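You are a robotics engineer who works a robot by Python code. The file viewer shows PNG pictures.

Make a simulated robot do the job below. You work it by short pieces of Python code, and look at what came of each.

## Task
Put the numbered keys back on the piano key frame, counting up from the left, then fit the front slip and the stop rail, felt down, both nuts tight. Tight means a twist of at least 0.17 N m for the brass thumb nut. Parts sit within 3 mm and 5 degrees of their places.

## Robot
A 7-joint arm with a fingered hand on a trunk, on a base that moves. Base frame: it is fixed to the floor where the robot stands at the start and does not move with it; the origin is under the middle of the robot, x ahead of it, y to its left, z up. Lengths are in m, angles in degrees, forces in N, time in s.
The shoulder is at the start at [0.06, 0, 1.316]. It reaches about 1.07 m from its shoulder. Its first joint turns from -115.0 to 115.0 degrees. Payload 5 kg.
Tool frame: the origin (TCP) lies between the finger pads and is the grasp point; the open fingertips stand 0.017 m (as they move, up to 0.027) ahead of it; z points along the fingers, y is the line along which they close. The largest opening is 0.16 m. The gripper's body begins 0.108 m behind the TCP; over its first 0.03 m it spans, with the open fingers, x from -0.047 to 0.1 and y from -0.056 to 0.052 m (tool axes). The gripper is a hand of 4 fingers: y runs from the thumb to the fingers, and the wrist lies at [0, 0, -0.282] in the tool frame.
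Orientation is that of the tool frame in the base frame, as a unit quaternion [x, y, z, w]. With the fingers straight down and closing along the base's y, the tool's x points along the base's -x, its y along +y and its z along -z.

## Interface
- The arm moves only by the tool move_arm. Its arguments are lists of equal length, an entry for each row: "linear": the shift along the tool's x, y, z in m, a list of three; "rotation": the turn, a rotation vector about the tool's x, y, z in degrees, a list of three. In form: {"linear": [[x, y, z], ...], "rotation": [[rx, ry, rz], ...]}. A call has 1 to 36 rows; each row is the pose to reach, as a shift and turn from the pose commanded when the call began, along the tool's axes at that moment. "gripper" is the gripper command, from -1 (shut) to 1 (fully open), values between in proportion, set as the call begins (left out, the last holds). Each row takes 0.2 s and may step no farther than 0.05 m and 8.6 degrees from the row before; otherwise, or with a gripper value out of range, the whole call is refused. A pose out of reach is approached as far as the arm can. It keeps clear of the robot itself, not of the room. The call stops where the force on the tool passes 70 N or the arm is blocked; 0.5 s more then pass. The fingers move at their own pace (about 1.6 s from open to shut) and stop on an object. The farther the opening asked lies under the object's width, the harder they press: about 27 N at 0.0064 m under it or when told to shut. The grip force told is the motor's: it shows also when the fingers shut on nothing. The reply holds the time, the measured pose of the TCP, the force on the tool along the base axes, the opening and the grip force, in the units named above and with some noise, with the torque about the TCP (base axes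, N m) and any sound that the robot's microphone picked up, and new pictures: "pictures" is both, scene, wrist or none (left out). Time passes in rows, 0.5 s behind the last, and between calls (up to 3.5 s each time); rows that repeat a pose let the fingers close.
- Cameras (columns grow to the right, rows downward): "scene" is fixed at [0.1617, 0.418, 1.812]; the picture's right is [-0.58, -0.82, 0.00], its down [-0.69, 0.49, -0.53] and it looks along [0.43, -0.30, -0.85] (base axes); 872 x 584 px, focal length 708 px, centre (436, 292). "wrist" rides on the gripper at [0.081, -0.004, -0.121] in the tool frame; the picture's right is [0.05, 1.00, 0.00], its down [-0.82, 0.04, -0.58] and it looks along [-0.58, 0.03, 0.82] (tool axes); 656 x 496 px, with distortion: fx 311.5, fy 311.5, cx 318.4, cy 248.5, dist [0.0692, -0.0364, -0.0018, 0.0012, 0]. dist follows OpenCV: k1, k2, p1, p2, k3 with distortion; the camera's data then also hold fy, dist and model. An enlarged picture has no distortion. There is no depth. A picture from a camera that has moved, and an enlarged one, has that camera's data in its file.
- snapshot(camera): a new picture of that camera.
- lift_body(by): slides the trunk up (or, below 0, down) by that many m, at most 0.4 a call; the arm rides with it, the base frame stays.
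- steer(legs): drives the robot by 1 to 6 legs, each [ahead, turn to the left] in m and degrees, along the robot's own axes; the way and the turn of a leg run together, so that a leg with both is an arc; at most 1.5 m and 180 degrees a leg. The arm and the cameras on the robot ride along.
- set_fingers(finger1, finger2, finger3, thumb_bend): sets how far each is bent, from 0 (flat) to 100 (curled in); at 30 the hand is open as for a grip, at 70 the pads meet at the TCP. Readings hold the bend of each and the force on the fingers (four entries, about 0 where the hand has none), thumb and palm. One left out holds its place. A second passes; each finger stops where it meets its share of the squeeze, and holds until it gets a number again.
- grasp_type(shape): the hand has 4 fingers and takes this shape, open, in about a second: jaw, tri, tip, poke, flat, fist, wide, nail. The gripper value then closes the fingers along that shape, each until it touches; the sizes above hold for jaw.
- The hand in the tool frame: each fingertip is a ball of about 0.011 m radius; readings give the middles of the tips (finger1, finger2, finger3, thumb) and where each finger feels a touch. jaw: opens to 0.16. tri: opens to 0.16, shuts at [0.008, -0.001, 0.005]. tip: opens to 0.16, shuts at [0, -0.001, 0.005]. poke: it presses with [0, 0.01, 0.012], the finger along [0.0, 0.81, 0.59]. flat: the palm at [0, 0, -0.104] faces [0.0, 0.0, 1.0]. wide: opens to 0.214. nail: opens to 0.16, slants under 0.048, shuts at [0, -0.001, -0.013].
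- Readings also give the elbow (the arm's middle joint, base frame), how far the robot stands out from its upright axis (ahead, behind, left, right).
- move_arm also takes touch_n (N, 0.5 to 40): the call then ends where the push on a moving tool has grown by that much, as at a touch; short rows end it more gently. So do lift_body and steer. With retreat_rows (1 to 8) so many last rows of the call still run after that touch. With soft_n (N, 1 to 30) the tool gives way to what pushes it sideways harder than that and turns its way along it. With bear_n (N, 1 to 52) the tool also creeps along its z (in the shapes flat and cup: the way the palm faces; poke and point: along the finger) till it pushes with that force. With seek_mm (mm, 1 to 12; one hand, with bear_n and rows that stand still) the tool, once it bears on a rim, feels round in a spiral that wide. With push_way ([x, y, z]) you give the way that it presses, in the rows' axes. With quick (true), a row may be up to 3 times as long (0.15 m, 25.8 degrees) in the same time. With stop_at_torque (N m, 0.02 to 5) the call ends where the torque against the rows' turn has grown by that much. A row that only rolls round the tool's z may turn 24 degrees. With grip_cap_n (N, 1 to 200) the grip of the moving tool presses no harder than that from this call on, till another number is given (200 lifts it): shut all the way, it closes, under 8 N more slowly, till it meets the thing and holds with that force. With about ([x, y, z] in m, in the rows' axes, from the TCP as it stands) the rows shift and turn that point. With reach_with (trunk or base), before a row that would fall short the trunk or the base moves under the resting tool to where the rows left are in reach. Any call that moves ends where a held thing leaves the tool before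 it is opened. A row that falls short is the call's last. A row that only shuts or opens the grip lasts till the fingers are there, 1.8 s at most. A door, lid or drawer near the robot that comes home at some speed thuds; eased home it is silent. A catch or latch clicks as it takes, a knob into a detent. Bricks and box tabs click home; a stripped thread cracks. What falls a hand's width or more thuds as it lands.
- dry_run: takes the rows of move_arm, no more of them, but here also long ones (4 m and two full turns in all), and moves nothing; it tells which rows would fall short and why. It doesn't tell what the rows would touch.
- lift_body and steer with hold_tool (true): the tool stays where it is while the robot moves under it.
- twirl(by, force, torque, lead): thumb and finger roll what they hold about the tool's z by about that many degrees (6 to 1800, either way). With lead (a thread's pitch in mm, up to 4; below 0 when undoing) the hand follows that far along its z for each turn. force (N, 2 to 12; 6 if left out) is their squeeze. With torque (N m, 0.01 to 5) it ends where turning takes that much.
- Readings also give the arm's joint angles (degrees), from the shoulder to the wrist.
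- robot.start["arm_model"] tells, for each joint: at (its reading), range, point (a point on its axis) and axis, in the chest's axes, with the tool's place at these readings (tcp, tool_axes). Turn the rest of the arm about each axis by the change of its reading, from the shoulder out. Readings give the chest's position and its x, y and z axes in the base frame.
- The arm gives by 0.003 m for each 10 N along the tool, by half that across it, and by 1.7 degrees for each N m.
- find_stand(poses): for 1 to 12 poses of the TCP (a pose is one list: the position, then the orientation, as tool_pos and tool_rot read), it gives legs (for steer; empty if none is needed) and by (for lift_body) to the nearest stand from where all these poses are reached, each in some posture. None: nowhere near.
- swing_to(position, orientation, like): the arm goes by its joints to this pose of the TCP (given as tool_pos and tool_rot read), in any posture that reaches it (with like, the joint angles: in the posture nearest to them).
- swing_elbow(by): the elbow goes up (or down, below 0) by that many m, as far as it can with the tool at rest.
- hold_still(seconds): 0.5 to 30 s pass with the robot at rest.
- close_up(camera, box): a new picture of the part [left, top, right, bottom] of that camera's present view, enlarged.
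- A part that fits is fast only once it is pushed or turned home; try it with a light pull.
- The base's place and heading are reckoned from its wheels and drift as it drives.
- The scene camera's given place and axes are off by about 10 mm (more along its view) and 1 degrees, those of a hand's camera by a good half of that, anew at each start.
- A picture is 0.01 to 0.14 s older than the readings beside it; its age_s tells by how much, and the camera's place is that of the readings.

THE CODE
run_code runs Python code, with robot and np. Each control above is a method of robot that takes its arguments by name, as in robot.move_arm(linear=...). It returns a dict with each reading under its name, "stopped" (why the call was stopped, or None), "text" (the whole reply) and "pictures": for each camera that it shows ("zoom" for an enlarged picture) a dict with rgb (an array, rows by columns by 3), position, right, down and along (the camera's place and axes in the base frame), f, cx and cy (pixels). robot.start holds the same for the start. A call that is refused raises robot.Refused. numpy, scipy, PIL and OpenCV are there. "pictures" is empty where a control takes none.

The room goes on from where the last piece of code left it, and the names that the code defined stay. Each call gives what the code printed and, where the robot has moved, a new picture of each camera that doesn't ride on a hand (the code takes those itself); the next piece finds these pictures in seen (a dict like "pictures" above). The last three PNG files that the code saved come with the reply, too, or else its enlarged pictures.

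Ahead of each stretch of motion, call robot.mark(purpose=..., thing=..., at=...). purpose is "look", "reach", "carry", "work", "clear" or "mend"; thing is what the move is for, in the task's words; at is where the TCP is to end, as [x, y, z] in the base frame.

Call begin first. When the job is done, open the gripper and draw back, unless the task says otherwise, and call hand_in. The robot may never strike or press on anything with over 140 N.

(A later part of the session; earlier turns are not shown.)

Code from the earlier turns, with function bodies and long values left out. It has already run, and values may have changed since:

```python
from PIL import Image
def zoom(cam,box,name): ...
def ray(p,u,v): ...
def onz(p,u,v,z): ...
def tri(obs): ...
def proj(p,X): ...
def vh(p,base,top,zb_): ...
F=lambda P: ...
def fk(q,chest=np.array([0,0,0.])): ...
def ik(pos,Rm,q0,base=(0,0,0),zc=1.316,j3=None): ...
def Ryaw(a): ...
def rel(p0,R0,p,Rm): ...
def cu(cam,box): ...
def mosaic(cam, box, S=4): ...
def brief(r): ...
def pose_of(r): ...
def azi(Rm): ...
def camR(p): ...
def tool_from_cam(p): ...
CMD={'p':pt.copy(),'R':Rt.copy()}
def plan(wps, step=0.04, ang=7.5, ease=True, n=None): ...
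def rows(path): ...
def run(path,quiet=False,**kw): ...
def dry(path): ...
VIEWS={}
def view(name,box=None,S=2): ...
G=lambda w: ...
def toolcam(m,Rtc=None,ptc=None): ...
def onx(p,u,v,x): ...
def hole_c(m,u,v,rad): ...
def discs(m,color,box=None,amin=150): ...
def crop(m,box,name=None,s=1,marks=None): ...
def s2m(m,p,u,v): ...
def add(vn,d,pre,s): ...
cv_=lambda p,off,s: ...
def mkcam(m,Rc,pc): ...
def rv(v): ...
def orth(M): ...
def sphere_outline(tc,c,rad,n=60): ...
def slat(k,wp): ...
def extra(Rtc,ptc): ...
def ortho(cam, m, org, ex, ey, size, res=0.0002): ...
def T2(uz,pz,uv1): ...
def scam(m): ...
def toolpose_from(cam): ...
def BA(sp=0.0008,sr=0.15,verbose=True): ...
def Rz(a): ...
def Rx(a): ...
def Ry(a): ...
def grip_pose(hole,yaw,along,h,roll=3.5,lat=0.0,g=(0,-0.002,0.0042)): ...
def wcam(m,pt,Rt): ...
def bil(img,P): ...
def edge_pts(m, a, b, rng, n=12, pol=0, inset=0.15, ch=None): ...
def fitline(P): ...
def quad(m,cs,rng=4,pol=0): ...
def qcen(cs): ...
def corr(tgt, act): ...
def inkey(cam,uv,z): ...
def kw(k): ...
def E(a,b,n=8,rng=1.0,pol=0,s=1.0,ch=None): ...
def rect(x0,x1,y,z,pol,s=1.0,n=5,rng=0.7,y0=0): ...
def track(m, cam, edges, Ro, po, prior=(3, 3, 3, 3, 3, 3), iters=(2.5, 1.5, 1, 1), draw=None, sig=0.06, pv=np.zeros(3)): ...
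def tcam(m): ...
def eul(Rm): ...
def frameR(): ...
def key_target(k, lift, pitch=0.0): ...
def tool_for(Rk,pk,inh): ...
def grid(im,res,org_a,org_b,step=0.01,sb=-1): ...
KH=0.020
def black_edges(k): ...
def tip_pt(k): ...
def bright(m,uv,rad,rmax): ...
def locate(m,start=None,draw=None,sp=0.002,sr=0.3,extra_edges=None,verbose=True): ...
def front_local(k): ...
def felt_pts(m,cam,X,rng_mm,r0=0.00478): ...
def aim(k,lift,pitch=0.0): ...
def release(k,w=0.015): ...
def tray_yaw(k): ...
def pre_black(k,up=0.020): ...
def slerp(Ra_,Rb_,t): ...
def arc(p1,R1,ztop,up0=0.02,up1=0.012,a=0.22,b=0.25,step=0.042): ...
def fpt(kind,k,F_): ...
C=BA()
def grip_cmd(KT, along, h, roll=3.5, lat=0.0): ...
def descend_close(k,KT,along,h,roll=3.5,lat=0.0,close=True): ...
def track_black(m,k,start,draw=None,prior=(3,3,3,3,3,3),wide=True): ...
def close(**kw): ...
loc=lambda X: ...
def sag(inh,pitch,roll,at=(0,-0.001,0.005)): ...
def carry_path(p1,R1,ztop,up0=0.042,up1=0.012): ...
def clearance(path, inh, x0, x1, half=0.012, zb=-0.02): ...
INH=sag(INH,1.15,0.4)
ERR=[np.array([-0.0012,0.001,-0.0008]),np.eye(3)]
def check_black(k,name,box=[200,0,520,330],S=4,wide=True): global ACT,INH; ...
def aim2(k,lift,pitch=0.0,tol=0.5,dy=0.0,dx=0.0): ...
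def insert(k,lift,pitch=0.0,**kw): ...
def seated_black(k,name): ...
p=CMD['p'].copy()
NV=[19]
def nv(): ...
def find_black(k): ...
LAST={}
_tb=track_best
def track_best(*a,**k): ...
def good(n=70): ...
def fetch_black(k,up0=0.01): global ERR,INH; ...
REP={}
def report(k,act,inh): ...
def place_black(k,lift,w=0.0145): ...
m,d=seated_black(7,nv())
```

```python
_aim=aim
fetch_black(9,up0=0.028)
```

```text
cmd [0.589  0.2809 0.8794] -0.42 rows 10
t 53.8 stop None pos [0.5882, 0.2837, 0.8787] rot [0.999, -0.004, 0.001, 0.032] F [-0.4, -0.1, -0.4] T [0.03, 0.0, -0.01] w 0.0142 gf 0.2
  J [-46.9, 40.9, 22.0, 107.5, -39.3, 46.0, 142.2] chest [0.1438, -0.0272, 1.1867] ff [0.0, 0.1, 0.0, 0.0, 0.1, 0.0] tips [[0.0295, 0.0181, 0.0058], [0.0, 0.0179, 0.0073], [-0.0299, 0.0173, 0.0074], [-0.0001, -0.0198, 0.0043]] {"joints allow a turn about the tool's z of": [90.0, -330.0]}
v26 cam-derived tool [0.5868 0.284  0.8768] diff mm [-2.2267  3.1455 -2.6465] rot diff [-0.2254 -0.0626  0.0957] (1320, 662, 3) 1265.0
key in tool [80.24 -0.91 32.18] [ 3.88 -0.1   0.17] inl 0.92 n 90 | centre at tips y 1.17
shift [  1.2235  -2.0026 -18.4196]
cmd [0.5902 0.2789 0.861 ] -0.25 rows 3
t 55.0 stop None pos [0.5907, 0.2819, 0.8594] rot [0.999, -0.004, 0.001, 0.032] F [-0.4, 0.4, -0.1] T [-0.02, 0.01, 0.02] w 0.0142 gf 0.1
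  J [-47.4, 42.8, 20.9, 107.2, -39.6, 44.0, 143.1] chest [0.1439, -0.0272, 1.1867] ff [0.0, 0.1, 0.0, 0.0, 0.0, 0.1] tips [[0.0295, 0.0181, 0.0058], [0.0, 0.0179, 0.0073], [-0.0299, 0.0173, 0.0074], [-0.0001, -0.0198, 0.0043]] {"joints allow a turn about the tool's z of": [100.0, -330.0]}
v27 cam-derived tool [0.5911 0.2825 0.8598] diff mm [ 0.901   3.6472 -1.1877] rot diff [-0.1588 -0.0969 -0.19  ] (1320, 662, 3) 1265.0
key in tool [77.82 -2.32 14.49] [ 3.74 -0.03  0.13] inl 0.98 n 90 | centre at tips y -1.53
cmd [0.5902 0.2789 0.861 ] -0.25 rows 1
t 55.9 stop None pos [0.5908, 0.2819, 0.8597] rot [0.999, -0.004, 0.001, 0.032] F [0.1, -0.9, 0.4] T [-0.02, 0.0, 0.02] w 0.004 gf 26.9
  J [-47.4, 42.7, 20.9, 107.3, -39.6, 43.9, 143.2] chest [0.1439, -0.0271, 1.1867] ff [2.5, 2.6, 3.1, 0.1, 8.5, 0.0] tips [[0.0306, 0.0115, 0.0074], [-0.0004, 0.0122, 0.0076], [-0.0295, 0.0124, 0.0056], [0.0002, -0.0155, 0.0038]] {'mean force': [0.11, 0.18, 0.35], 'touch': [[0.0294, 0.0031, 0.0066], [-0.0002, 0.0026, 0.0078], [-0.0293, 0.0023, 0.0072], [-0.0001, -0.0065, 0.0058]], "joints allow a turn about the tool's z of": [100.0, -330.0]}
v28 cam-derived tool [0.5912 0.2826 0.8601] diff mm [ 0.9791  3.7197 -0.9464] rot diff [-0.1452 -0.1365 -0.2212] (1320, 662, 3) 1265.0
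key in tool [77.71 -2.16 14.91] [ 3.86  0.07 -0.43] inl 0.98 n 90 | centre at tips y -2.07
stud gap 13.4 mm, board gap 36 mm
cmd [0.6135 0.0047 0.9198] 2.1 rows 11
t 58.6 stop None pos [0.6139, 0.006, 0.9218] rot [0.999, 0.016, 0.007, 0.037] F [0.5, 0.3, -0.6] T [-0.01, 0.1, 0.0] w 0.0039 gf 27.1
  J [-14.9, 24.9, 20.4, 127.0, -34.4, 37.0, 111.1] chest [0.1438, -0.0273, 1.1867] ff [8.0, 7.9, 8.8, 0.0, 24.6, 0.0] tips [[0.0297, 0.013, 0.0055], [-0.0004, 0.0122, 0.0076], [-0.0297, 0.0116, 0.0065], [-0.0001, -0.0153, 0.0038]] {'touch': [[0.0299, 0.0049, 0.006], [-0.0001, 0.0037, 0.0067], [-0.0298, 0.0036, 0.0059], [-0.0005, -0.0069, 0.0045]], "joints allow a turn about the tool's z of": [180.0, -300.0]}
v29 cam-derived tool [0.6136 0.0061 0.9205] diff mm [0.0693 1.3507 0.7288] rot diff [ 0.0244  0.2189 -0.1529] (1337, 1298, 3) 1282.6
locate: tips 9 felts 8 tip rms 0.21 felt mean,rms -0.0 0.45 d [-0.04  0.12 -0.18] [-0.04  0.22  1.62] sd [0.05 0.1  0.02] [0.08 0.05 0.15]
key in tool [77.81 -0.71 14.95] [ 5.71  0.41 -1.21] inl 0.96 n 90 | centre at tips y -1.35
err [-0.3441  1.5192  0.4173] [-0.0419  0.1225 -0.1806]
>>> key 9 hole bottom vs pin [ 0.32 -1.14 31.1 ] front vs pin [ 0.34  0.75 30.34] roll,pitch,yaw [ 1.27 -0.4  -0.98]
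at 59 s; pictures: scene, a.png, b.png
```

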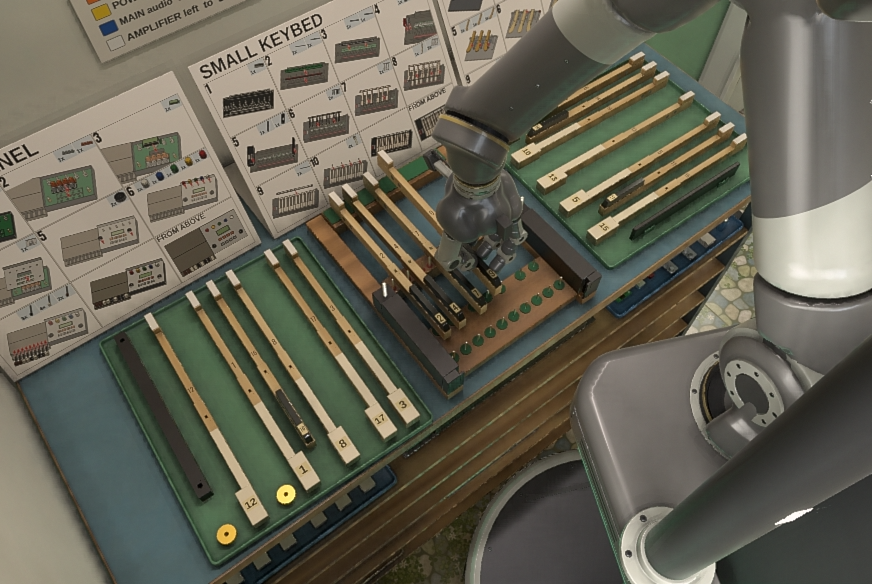

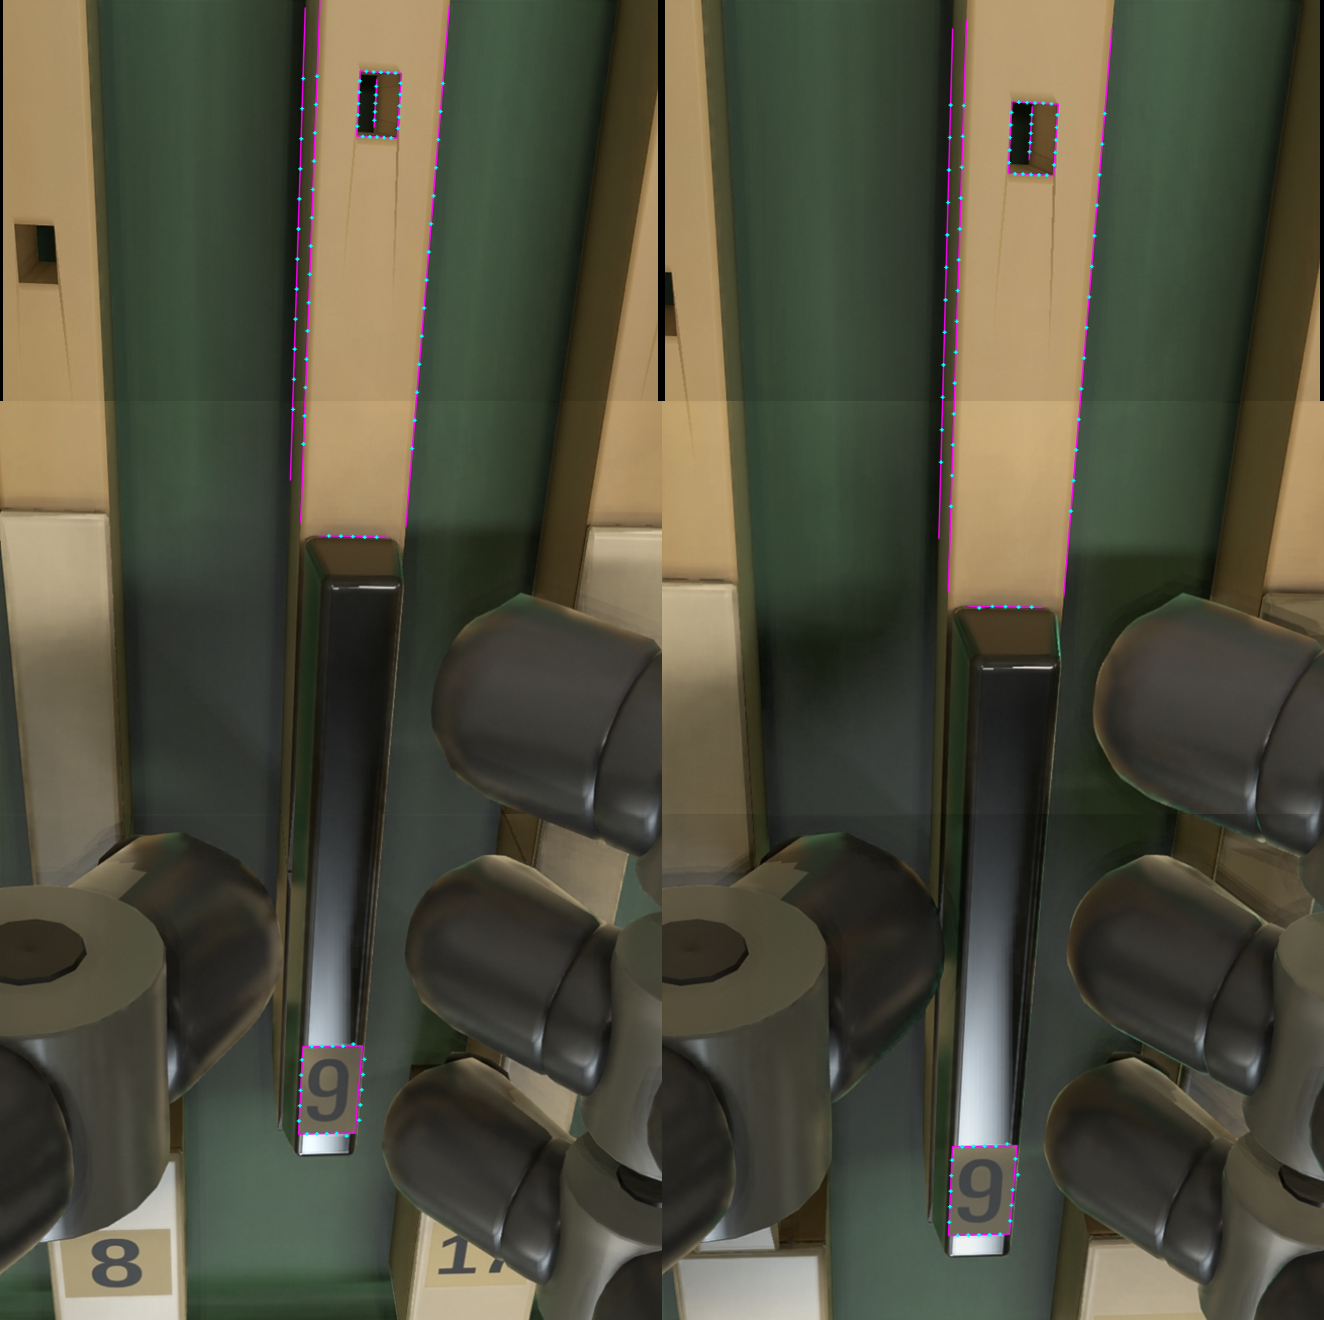

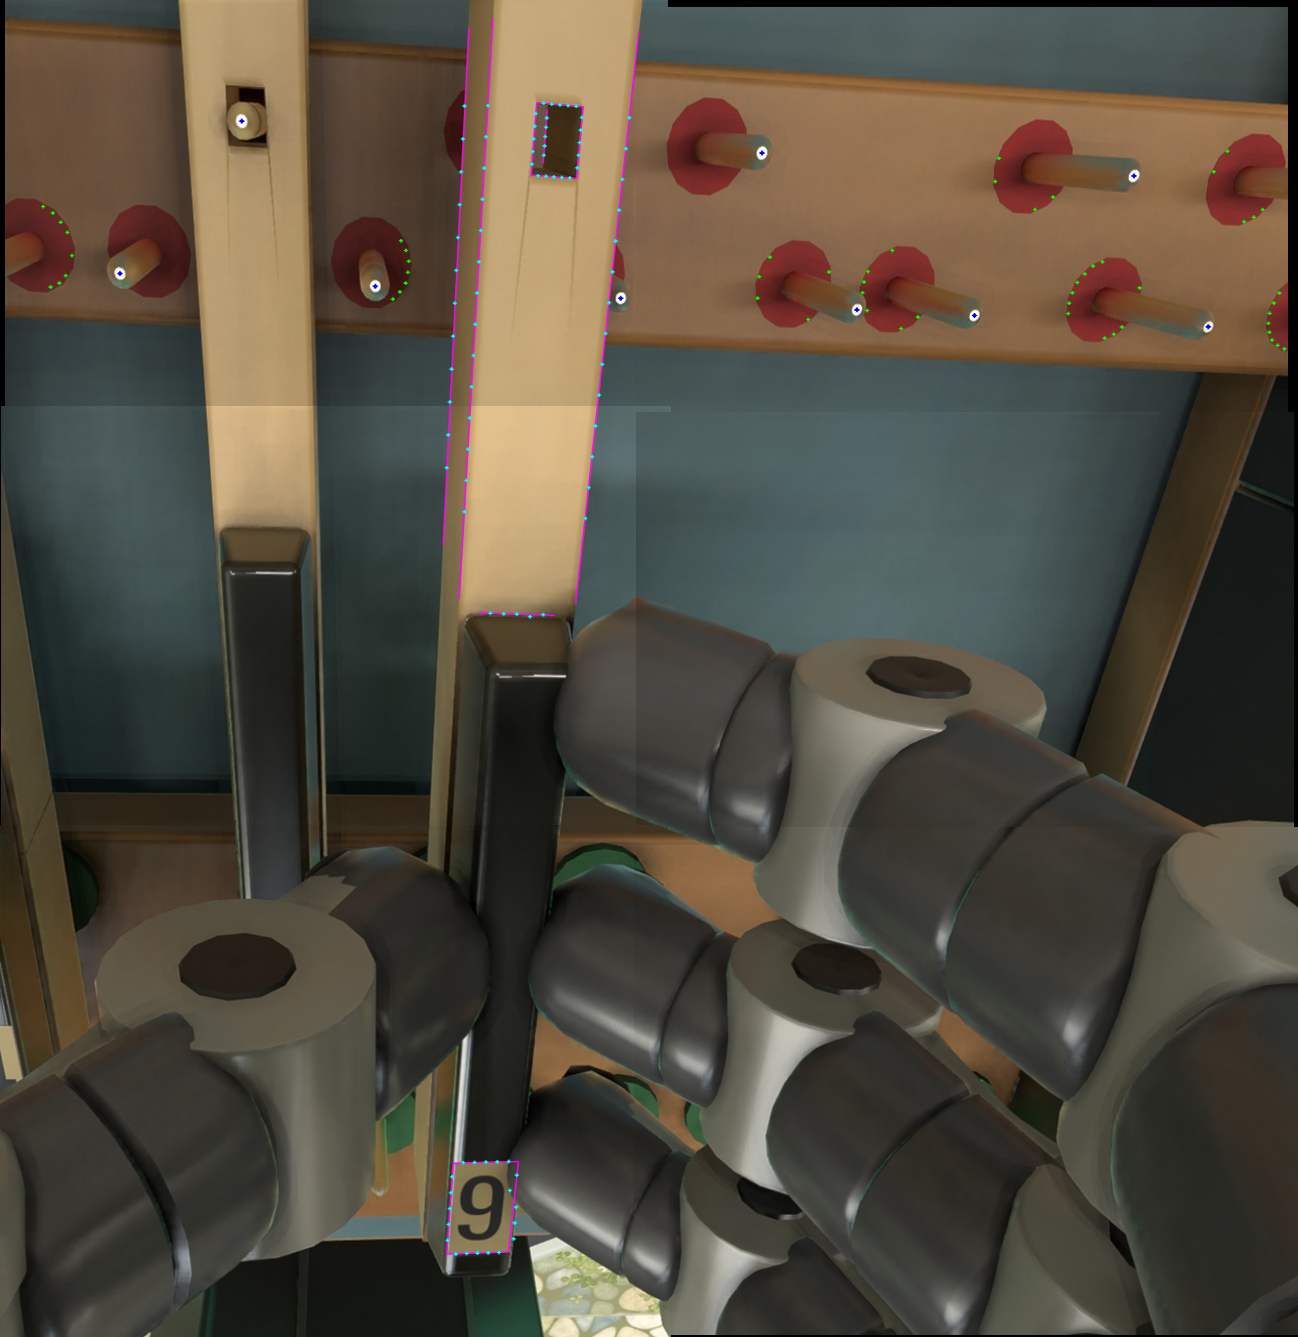

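```python
def close(**kw): return run([(CMD['p'],CMD['R'])]*2,gripper=-1,**kw)
def trim(k,lift=0.027,pitch=0.0,**kw):
    pc,Rc=aim2(k,lift,pitch,**kw);return run([(pc,Rc)],touch_n=3)
trim(9)
m,d=check_black(9,nv(),wide=False)
assert abs(REP['b'][1])<1.3 and abs(REP['b'][0])<1.6
r=insert(9,0.008,dy=-0.0001)
m,d=check_black(9,nv(),wide=False);Image.fromarray(d).save('a.png')
```

```text
cmd [0.6133 0.0051 0.9157] 3.08 rows 1
t 59.2 stop None pos [0.6145, 0.0061, 0.9158] rot [0.999, 0.024, 0.007, 0.044] F [0.7, 0.1, -1.2] T [0.02, 0.03, 0.05] w 0.0039 gf 26.8
  J [-16.0, 25.5, 19.6, 127.0, -35.7, 36.8, 111.9] chest [0.1442, -0.0271, 1.1867] ff [8.1, 8.0, 8.8, 0.0, 24.5, 0.0] tips [[0.0297, 0.013, 0.0055], [-0.0004, 0.0122, 0.0076], [-0.0297, 0.0116, 0.0065], [-0.0001, -0.0153, 0.0038]] {'touch': [[0.0306, 0.0048, 0.0061], [-0.0007, 0.0035, 0.0074], [-0.0296, 0.0036, 0.0057], [-0.0004, -0.0067, 0.0052]], "joints allow a turn about the tool's z of": [180.0, -300.0]}
v30 cam-derived tool [0.6133 0.0059 0.9168] diff mm [0.0191 0.8534 1.02  ] rot diff [ 0.0397  0.2279 -0.1542] (1337, 1298, 3) 1282.6
locate: tips 9 felts 5 tip rms 0.17 felt mean,rms 0.09 0.29 d [ 0.03  0.03 -0.  ] [ 0.71 -0.37 -0.03] sd [0.05 0.12 0.02] [0.08 0.05 0.17]
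key in tool [77.81 -0.71 14.99] [ 5.72  0.44 -1.19] inl 0.96 n 90 | centre at tips y -1.32
err [0.362  1.1478 0.391 ] [-0.0141  0.1568 -0.1846]
>>> key 9 hole bottom vs pin [ 0.73 -0.28 26.89] front vs pin [ 0.74 -0.31 26.24] roll,pitch,yaw [ 0.55 -0.34  0.01]
cmd [0.6126 0.0054 0.8968] 3.07 rows 4
t 60.6 stop None pos [0.6134, 0.0065, 0.897] rot [0.999, 0.024, 0.008, 0.044] F [-0.5, -0.8, 1.3] T [0.05, 0.11, 0.01] w 0.0039 gf 26.9
  J [-17.8, 27.9, 17.8, 127.2, -37.0, 33.7, 114.9] chest [0.1438, -0.0274, 1.1867] ff [8.0, 8.1, 8.9, 0.0, 26.2, 0.0] tips [[0.0297, 0.013, 0.0055], [-0.0004, 0.0122, 0.0076], [-0.0297, 0.0116, 0.0065], [-0.0001, -0.0153, 0.0038]] {'touch': [[0.0316, 0.0054, 0.0052], [-0.0003, 0.0042, 0.0059], [-0.0298, 0.0023, 0.006], [0.0006, -0.0061, 0.0059]], "joints allow a turn about the tool's z of": [170.0, -310.0]}
v31 cam-derived tool [0.6126 0.0067 0.8964] diff mm [ 0.033   1.3039 -0.4815] rot diff [ 0.0729  0.1602 -0.1948] (1337, 1298, 3) 1282.6
locate: tips 9 felts 3 tip rms 0.13 felt mean,rms 0.01 0.38 d [0.1  0.01 0.02] [-0.91  0.32 -0.57] sd [0.08 0.15 0.03] [0.05 0.05 0.21]
key in tool [77.81 -0.61 15.  ] [ 5.89  0.45 -1.26] inl 0.99 n 86 | centre at tips y -1.28
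err [-0.5504  1.4674 -0.177 ] [ 0.0904  0.1692 -0.1619]
>>> key 9 hole bottom vs pin [-0.85  0.38  7.42] front vs pin [-0.85  0.47  6.8 ] roll,pitch,yaw [ 0.77 -0.32 -0.05]
at 61 s; pictures: scene, a.png
```

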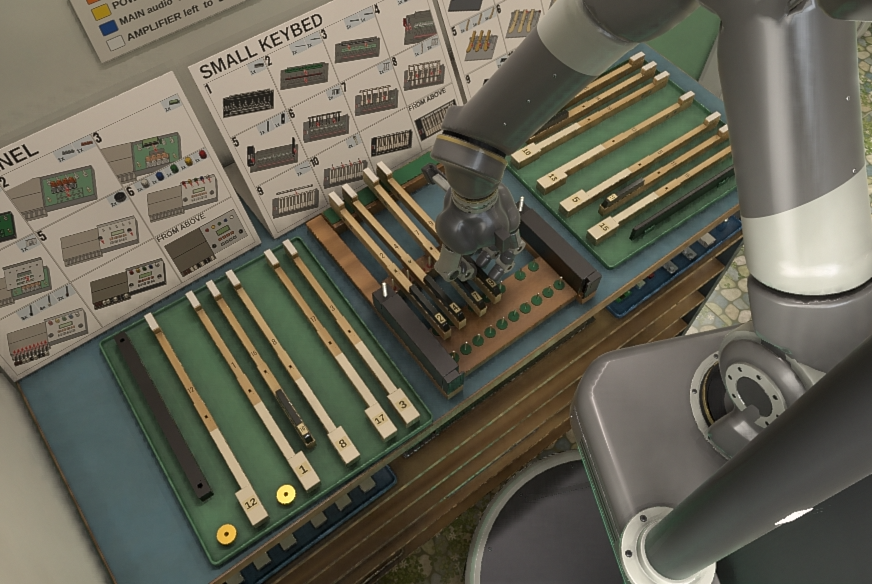

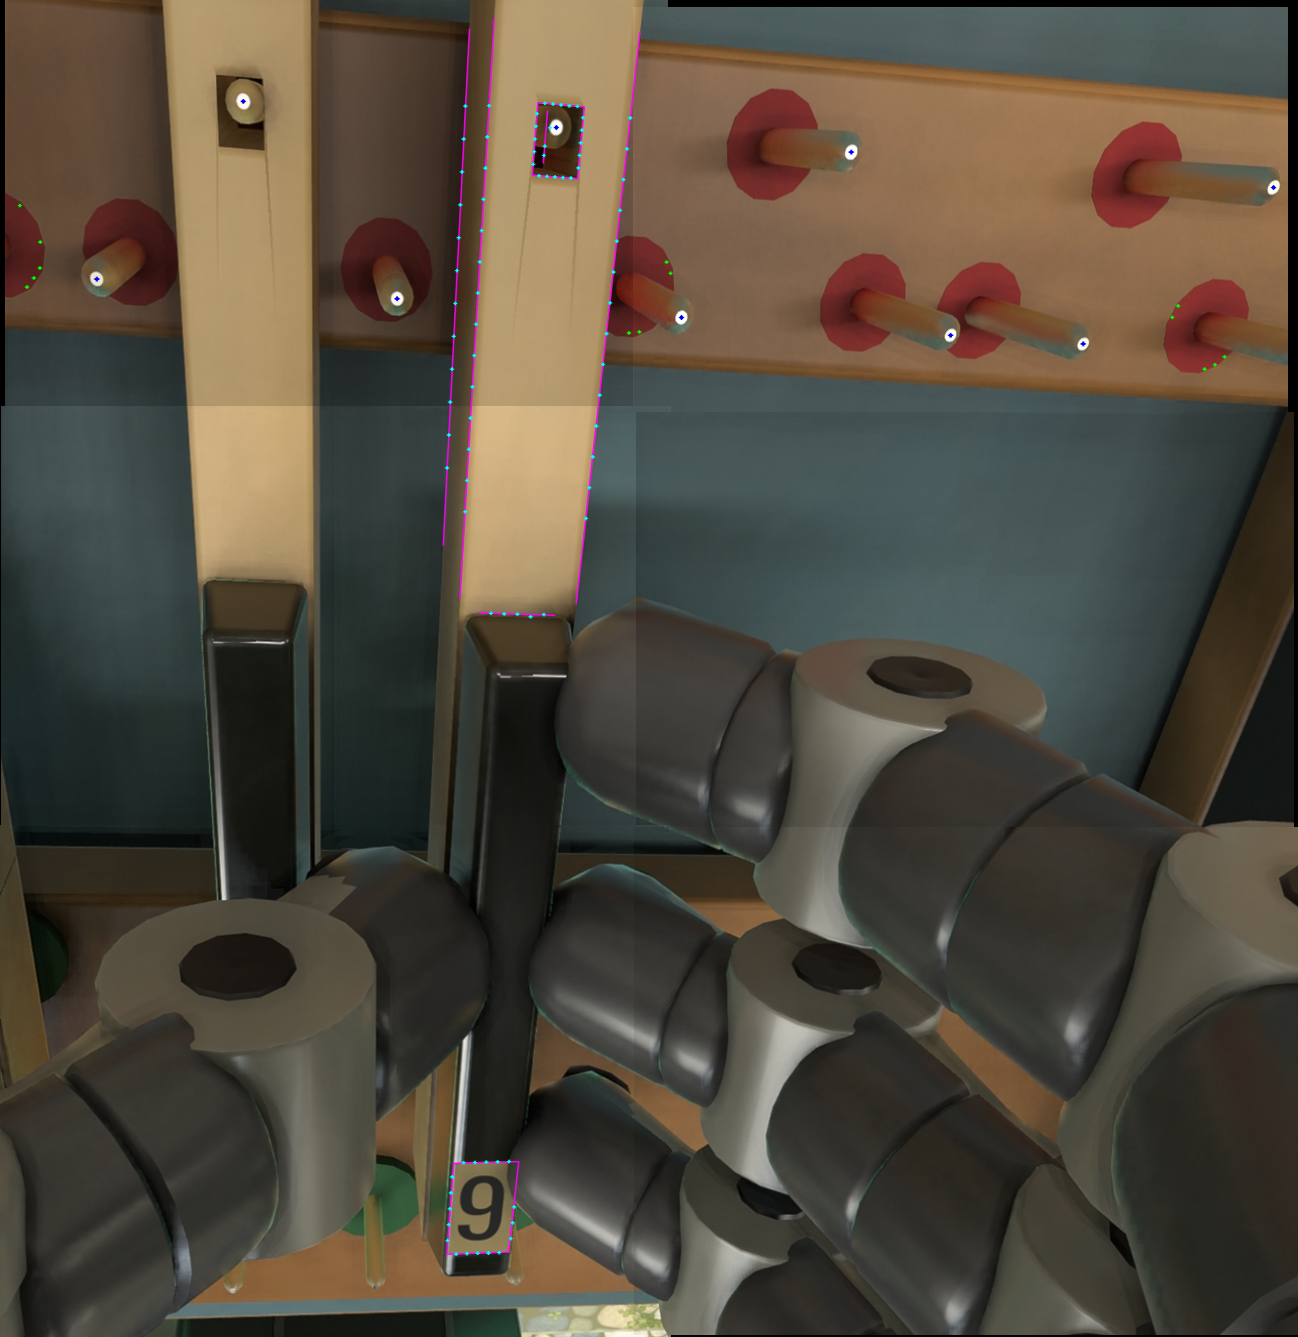

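```python
r=release(9,0.0145)
m,d=seated_black(9,nv());Image.fromarray(d).save('a.png')
```

```text
cmd [0.6126 0.0054 0.8968] 3.07 rows 1
t 62.1 stop None pos [0.6128, 0.0057, 0.8978] rot [0.999, 0.026, 0.008, 0.044] F [0.3, -4.3, 3.3] T [0.01, -0.02, 0.05] w 0.0149 gf 0.0
  J [-17.8, 27.8, 17.7, 127.3, -37.0, 33.6, 114.9] chest [0.1437, -0.0276, 1.1867] ff [0.1, 0.0, 0.0, 0.0, 4.3, 0.0] tips [[0.0297, 0.0179, 0.0068], [-0.0001, 0.0168, 0.007], [-0.03, 0.0161, 0.0063], [0.0003, -0.0184, 0.0021]] {'mean force': [-0.07, -2.39, 1.32], 'touch': [None, None, None, [0.0005, -0.0255, 0.0123]], "joints allow a turn about the tool's z of": [170.0, -310.0]}
v32 cam-derived tool [0.6118 0.0072 0.8975] diff mm [-0.7798  1.8958  0.6829] rot diff [ 0.1337  0.0758 -0.168 ] (1337, 1298, 3) 1282.6
key in tool [77.52 -2.59 22.91] [ 5.14  0.77 -0.76] inl 0.94 n 88 | centre at tips y -2.01
>>> key 9 hole bottom vs pin [-0.98  0.42  0.2 ] front vs pin [-0.97 -0.35  0.11] roll,pitch,yaw [-0.01 -0.05  0.4 ]
at 62 s; pictures: scene, a.png
```

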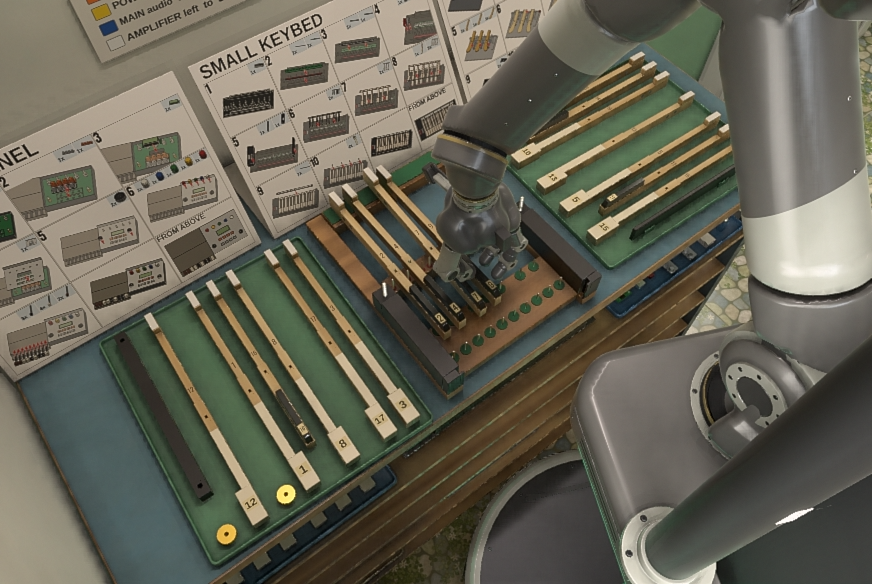

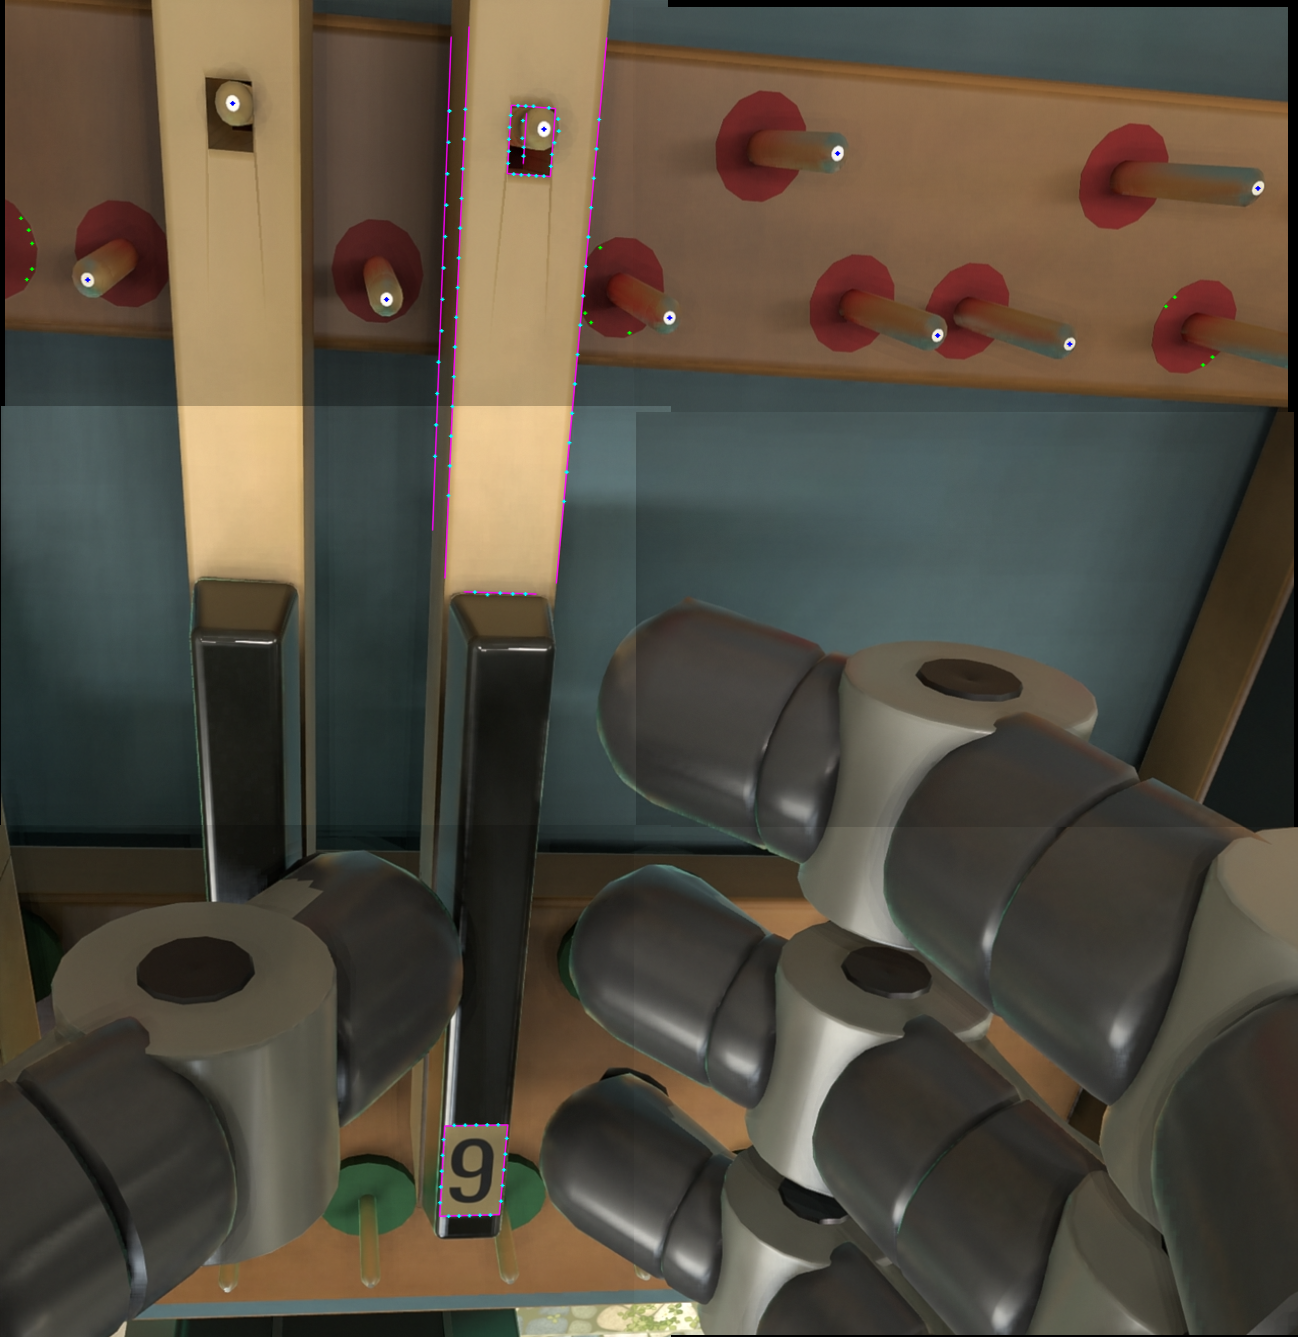

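```python
fetch_black(11,up0=0.02)
```

```text
cmd [ 0.6071 -0.3159  0.8794] -90.3 rows 16
t 65.8 stop None pos [0.6092, -0.3161, 0.8782] rot [-0.704, 0.709, 0.023, -0.021] F [0.0, 0.5, -0.1] T [0.01, 0.02, 0.0] w 0.0151 gf 0.1
  J [8.2, 36.5, -1.5, 111.5, -12.1, 40.8, 139.3] chest [0.1432, -0.0276, 1.1855] ff [0.0, 0.0, 0.0, 0.0, 0.0, 0.0] tips [[0.0297, 0.0169, 0.006], [0.0003, 0.0178, 0.0058], [-0.0293, 0.0182, 0.0054], [-0.0002, -0.0193, 0.0037]] {"joints allow a turn about the tool's z of": [120.0, -350.0]}
v33 cam-derived tool [ 0.6103 -0.3156  0.8794] diff mm [ 3.1729  0.3318 -0.0668] rot diff [ 0.1522  0.0658 -0.1336] (1320, 662, 3) 1265.0
key in tool [79.08 -3.12 34.89] [0.77 0.14 0.65] inl 0.85 n 80 | centre at tips y -1.81
Traceback (most recent call last):
  File "code52", line 2, in <module>
    fetch_black(11,up0=0.02)
    ~~~~~~~~~~~^^^^^^^^^^^^^
  File "code47", line 21, in fetch_black
    m,d0,K=find_black(k);Image.fromarray(d0).save('a.png');good()
                                                           ~~~~^^
  File "code47", line 15, in good
    def good(n=70): assert LAST['inl']*LAST['n']>=n,LAST
                           ^^^^^^^^^^^^^^^^^^^^^^^^
AssertionError: {'inl': 0.85, 'n': 80, 'sd': array([0.12, 0.15, 0.03, 0.03, 0.03, 0.28]), 'd': array([-0.01,  0.03, -0.  , -0.  , -0.  , -0.06])}
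at 66 s; pictures: scene, a.png
```

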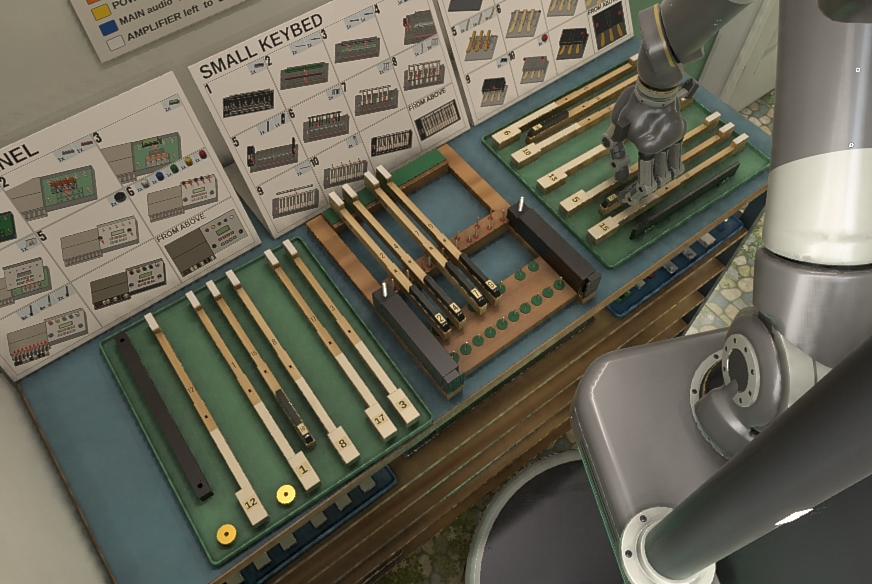

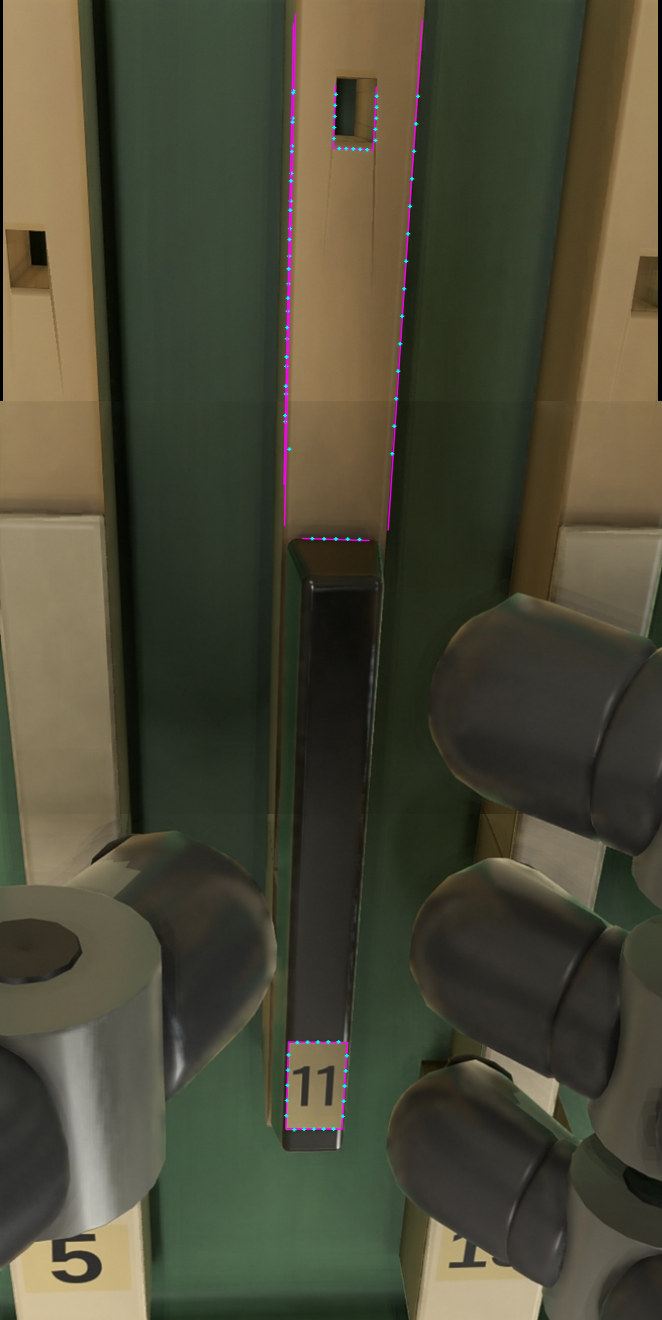

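```python
def find_black(k,m=None):
    m=m or view(nv(),[240,0,400,330],S=4);d=m['rgb'].copy();tc=tcam(m)
    Rk=CMD['R'].T@Rz(tray_yaw(k));pk=np.array([0.079,-0.0028,0.0336])
    Rb,pb,inf=track_best(m,tc,black_edges(k),Rk,pk,[(x,y,0) for x in(-2,-1,0,1,2) for y in(-2.6,-1.3,0,1.3,2.6)],prior=(0.12,0.2,1,3,3,2),iters=(1.5,1))
    return m,d,track_black(m,k,(Rb,pb),draw=d,prior=(0.4,0.3,2,3,3,3),wide=False)
def fetch_black(k,up0=0.01,m=None):
    global INH,ERR
    if m is None:
        p1,R1=pre_black(k);p1=p1-([0,0.003,-0.001] if p1[1]>0 else [-0.0005,0.0,0])
        robot.mark(purpose='reach',thing='key %d'%k,at=[float(x) for x in p1-[0,0,0.02]])
        run(arc(p1,R1,0.945,up0=up0))
    m,d0,K=find_black(k,m);Image.fromarray(d0).save('a.png');good()
    K,r=descend_close(k,K,-0.079,0.0123-0.0035);assert r['stopped'] is None
    m=view(nv(),[240,0,400,330],S=4);d1=m['rgb'].copy();K=track_black(m,k,K,draw=d1);Image.fromarray(np.hstack([d0,d1])).save('a.png');good()
    yc=(K[1]+K[0]@[-K[1][0],0,K[1][2]-0.0049])[1];assert abs(yc+0.001)<0.0009,yc
    r=close()
    m=view(nv(),[240,0,400,330],S=4);K=track_black(m,k,K);good(65)
    INH=sag(K,0.75,0.5);ERR=[np.array([-0.0003,0.0016,-0.0007]),np.eye(3)]
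    ph,Rh=aim(k,0.0285)
    path=carry_path(ph,Rh,0.958);assert clearance(path,INH,-0.135,0.185,0.007)>0.008
    robot.mark(purpose='carry',thing='key %d'%k,at=[float(x) for x in ph-[0,0,0.025]])
    run(path)
    m,d=check_black(k,nv());Image.fromarray(d).save('b.png')
fetch_black(11,m=VIEWS['v33'])
```

```text
key in tool [79.67 -3.15 33.07] [ 3.43 -0.45  0.38] inl 1.00 n 86 | centre at tips y -0.93
shift [ -0.1422  -0.68   -19.4473]
cmd [ 0.607  -0.3166  0.86  ] -89.89 rows 3
t 66.9 stop None pos [0.6081, -0.3153, 0.8607] rot [0.707, -0.706, -0.023, 0.022] F [0.5, 0.3, 1.2] T [0.0, -0.03, 0.03] w 0.0153 gf 0.0
  J [9.1, 38.6, -0.3, 111.4, -12.9, 38.4, 140.7] chest [0.1432, -0.0276, 1.186] ff [0.1, 0.0, 0.1, 0.0, 1.3, 0.1] tips [[0.0297, 0.0169, 0.006], [0.0003, 0.0178, 0.0058], [-0.0293, 0.0182, 0.0054], [-0.0002, -0.0193, 0.0037]] {'touch': [None, None, None, [0.0005, -0.0279, 0.014]], "joints allow a turn about the tool's z of": [120.0, -350.0]}
v34 cam-derived tool [ 0.6083 -0.3161  0.8611] diff mm [1.331  0.5083 1.1543] rot diff [0.0599 0.0879 0.05  ] (1320, 662, 3) 1265.0
key in tool [79.54 -1.36 15.39] [ 3.54 -0.15 -0.15] inl 0.95 n 86 | centre at tips y -0.92
cmd [ 0.607  -0.3166  0.86  ] -89.89 rows 2
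t 68.3 stop None pos [0.6082, -0.3152, 0.8602] rot [0.707, -0.706, -0.023, 0.022] F [0.0, 0.3, -0.3] T [0.03, -0.03, 0.02] w 0.0054 gf 26.9
  J [9.1, 38.7, -0.3, 111.4, -12.9, 38.3, 140.7] chest [0.1433, -0.0276, 1.186] ff [8.4, 7.7, 9.2, 0.0, 24.9, 0.0] tips [[0.0297, 0.012, 0.006], [0.0005, 0.0122, 0.0066], [-0.0302, 0.0127, 0.0055], [0.0005, -0.0127, 0.0034]] {'mean force': [0.13, -0.04, 0.47], 'touch': [[0.0299, 0.0057, 0.0066], [-0.0006, 0.0057, 0.0059], [-0.0294, 0.0055, 0.0054], [0.0, -0.0036, 0.005]], "joints allow a turn about the tool's z of": [120.0, -350.0]}
v35 cam-derived tool [ 0.6083 -0.316   0.8607] diff mm [1.3062 0.6489 0.6839] rot diff [0.0814 0.0838 0.0736] (1320, 662, 3) 1265.0
key in tool [79.63 -0.33 14.79] [ 6.25 -0.05 -0.65] inl 0.94 n 80 | centre at tips y -0.16
stud gap 12.3 mm, board gap 60 mm
cmd [ 0.6123 -0.0205  0.9193] 2.3 rows 17
t 72.3 stop None pos [0.612, -0.021, 0.9182] rot [0.998, 0.018, 0.006, 0.057] F [0.2, 0.0, 0.2] T [0.01, 0.03, 0.0] w 0.0051 gf 27.4
  J [-14.1, 25.0, 18.9, 127.6, -37.6, 37.1, 111.7] chest [0.1435, -0.0263, 1.1857] ff [8.0, 8.0, 8.9, 0.0, 24.9, 0.1] tips [[0.0297, 0.012, 0.006], [0.0005, 0.0122, 0.0066], [-0.0297, 0.0109, 0.006], [0.0, -0.0144, 0.0042]] {'touch': [[0.03, 0.0051, 0.0064], [0.0, 0.0049, 0.0063], [-0.0299, 0.0034, 0.0058], [-0.0003, -0.0051, 0.0054]], "joints allow a turn about the tool's z of": [180.0, -300.0]}
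v36 cam-derived tool [ 0.6106 -0.0192  0.9178] diff mm [-1.759   1.2598 -1.4519] rot diff [ 0.1805  0.293  -0.2114] (1337, 1298, 3) 1282.6
locate: tips 9 felts 4 tip rms 0.19 felt mean,rms 0.04 0.31 d [ 0.12  0.22 -0.24] [-0.49 -1.03 -0.84] sd [0.07 0.13 0.02] [0.09 0.06 0.2 ]
key in tool [79.44 -0.1  16.03] [ 5.43  0.78 -0.94] inl 0.91 n 88 | centre at tips y -0.35
err [-0.7901  0.5729 -1.5363] [ 0.1156  0.2211 -0.2398]
>>> key 11 hole bottom vs pin [-0.73 -2.19 27.21] front vs pin [-0.72 -0.99 27.71] roll,pitch,yaw [-1.19  0.26 -0.62]
at 72 s; pictures: scene, a.png, b.png
```

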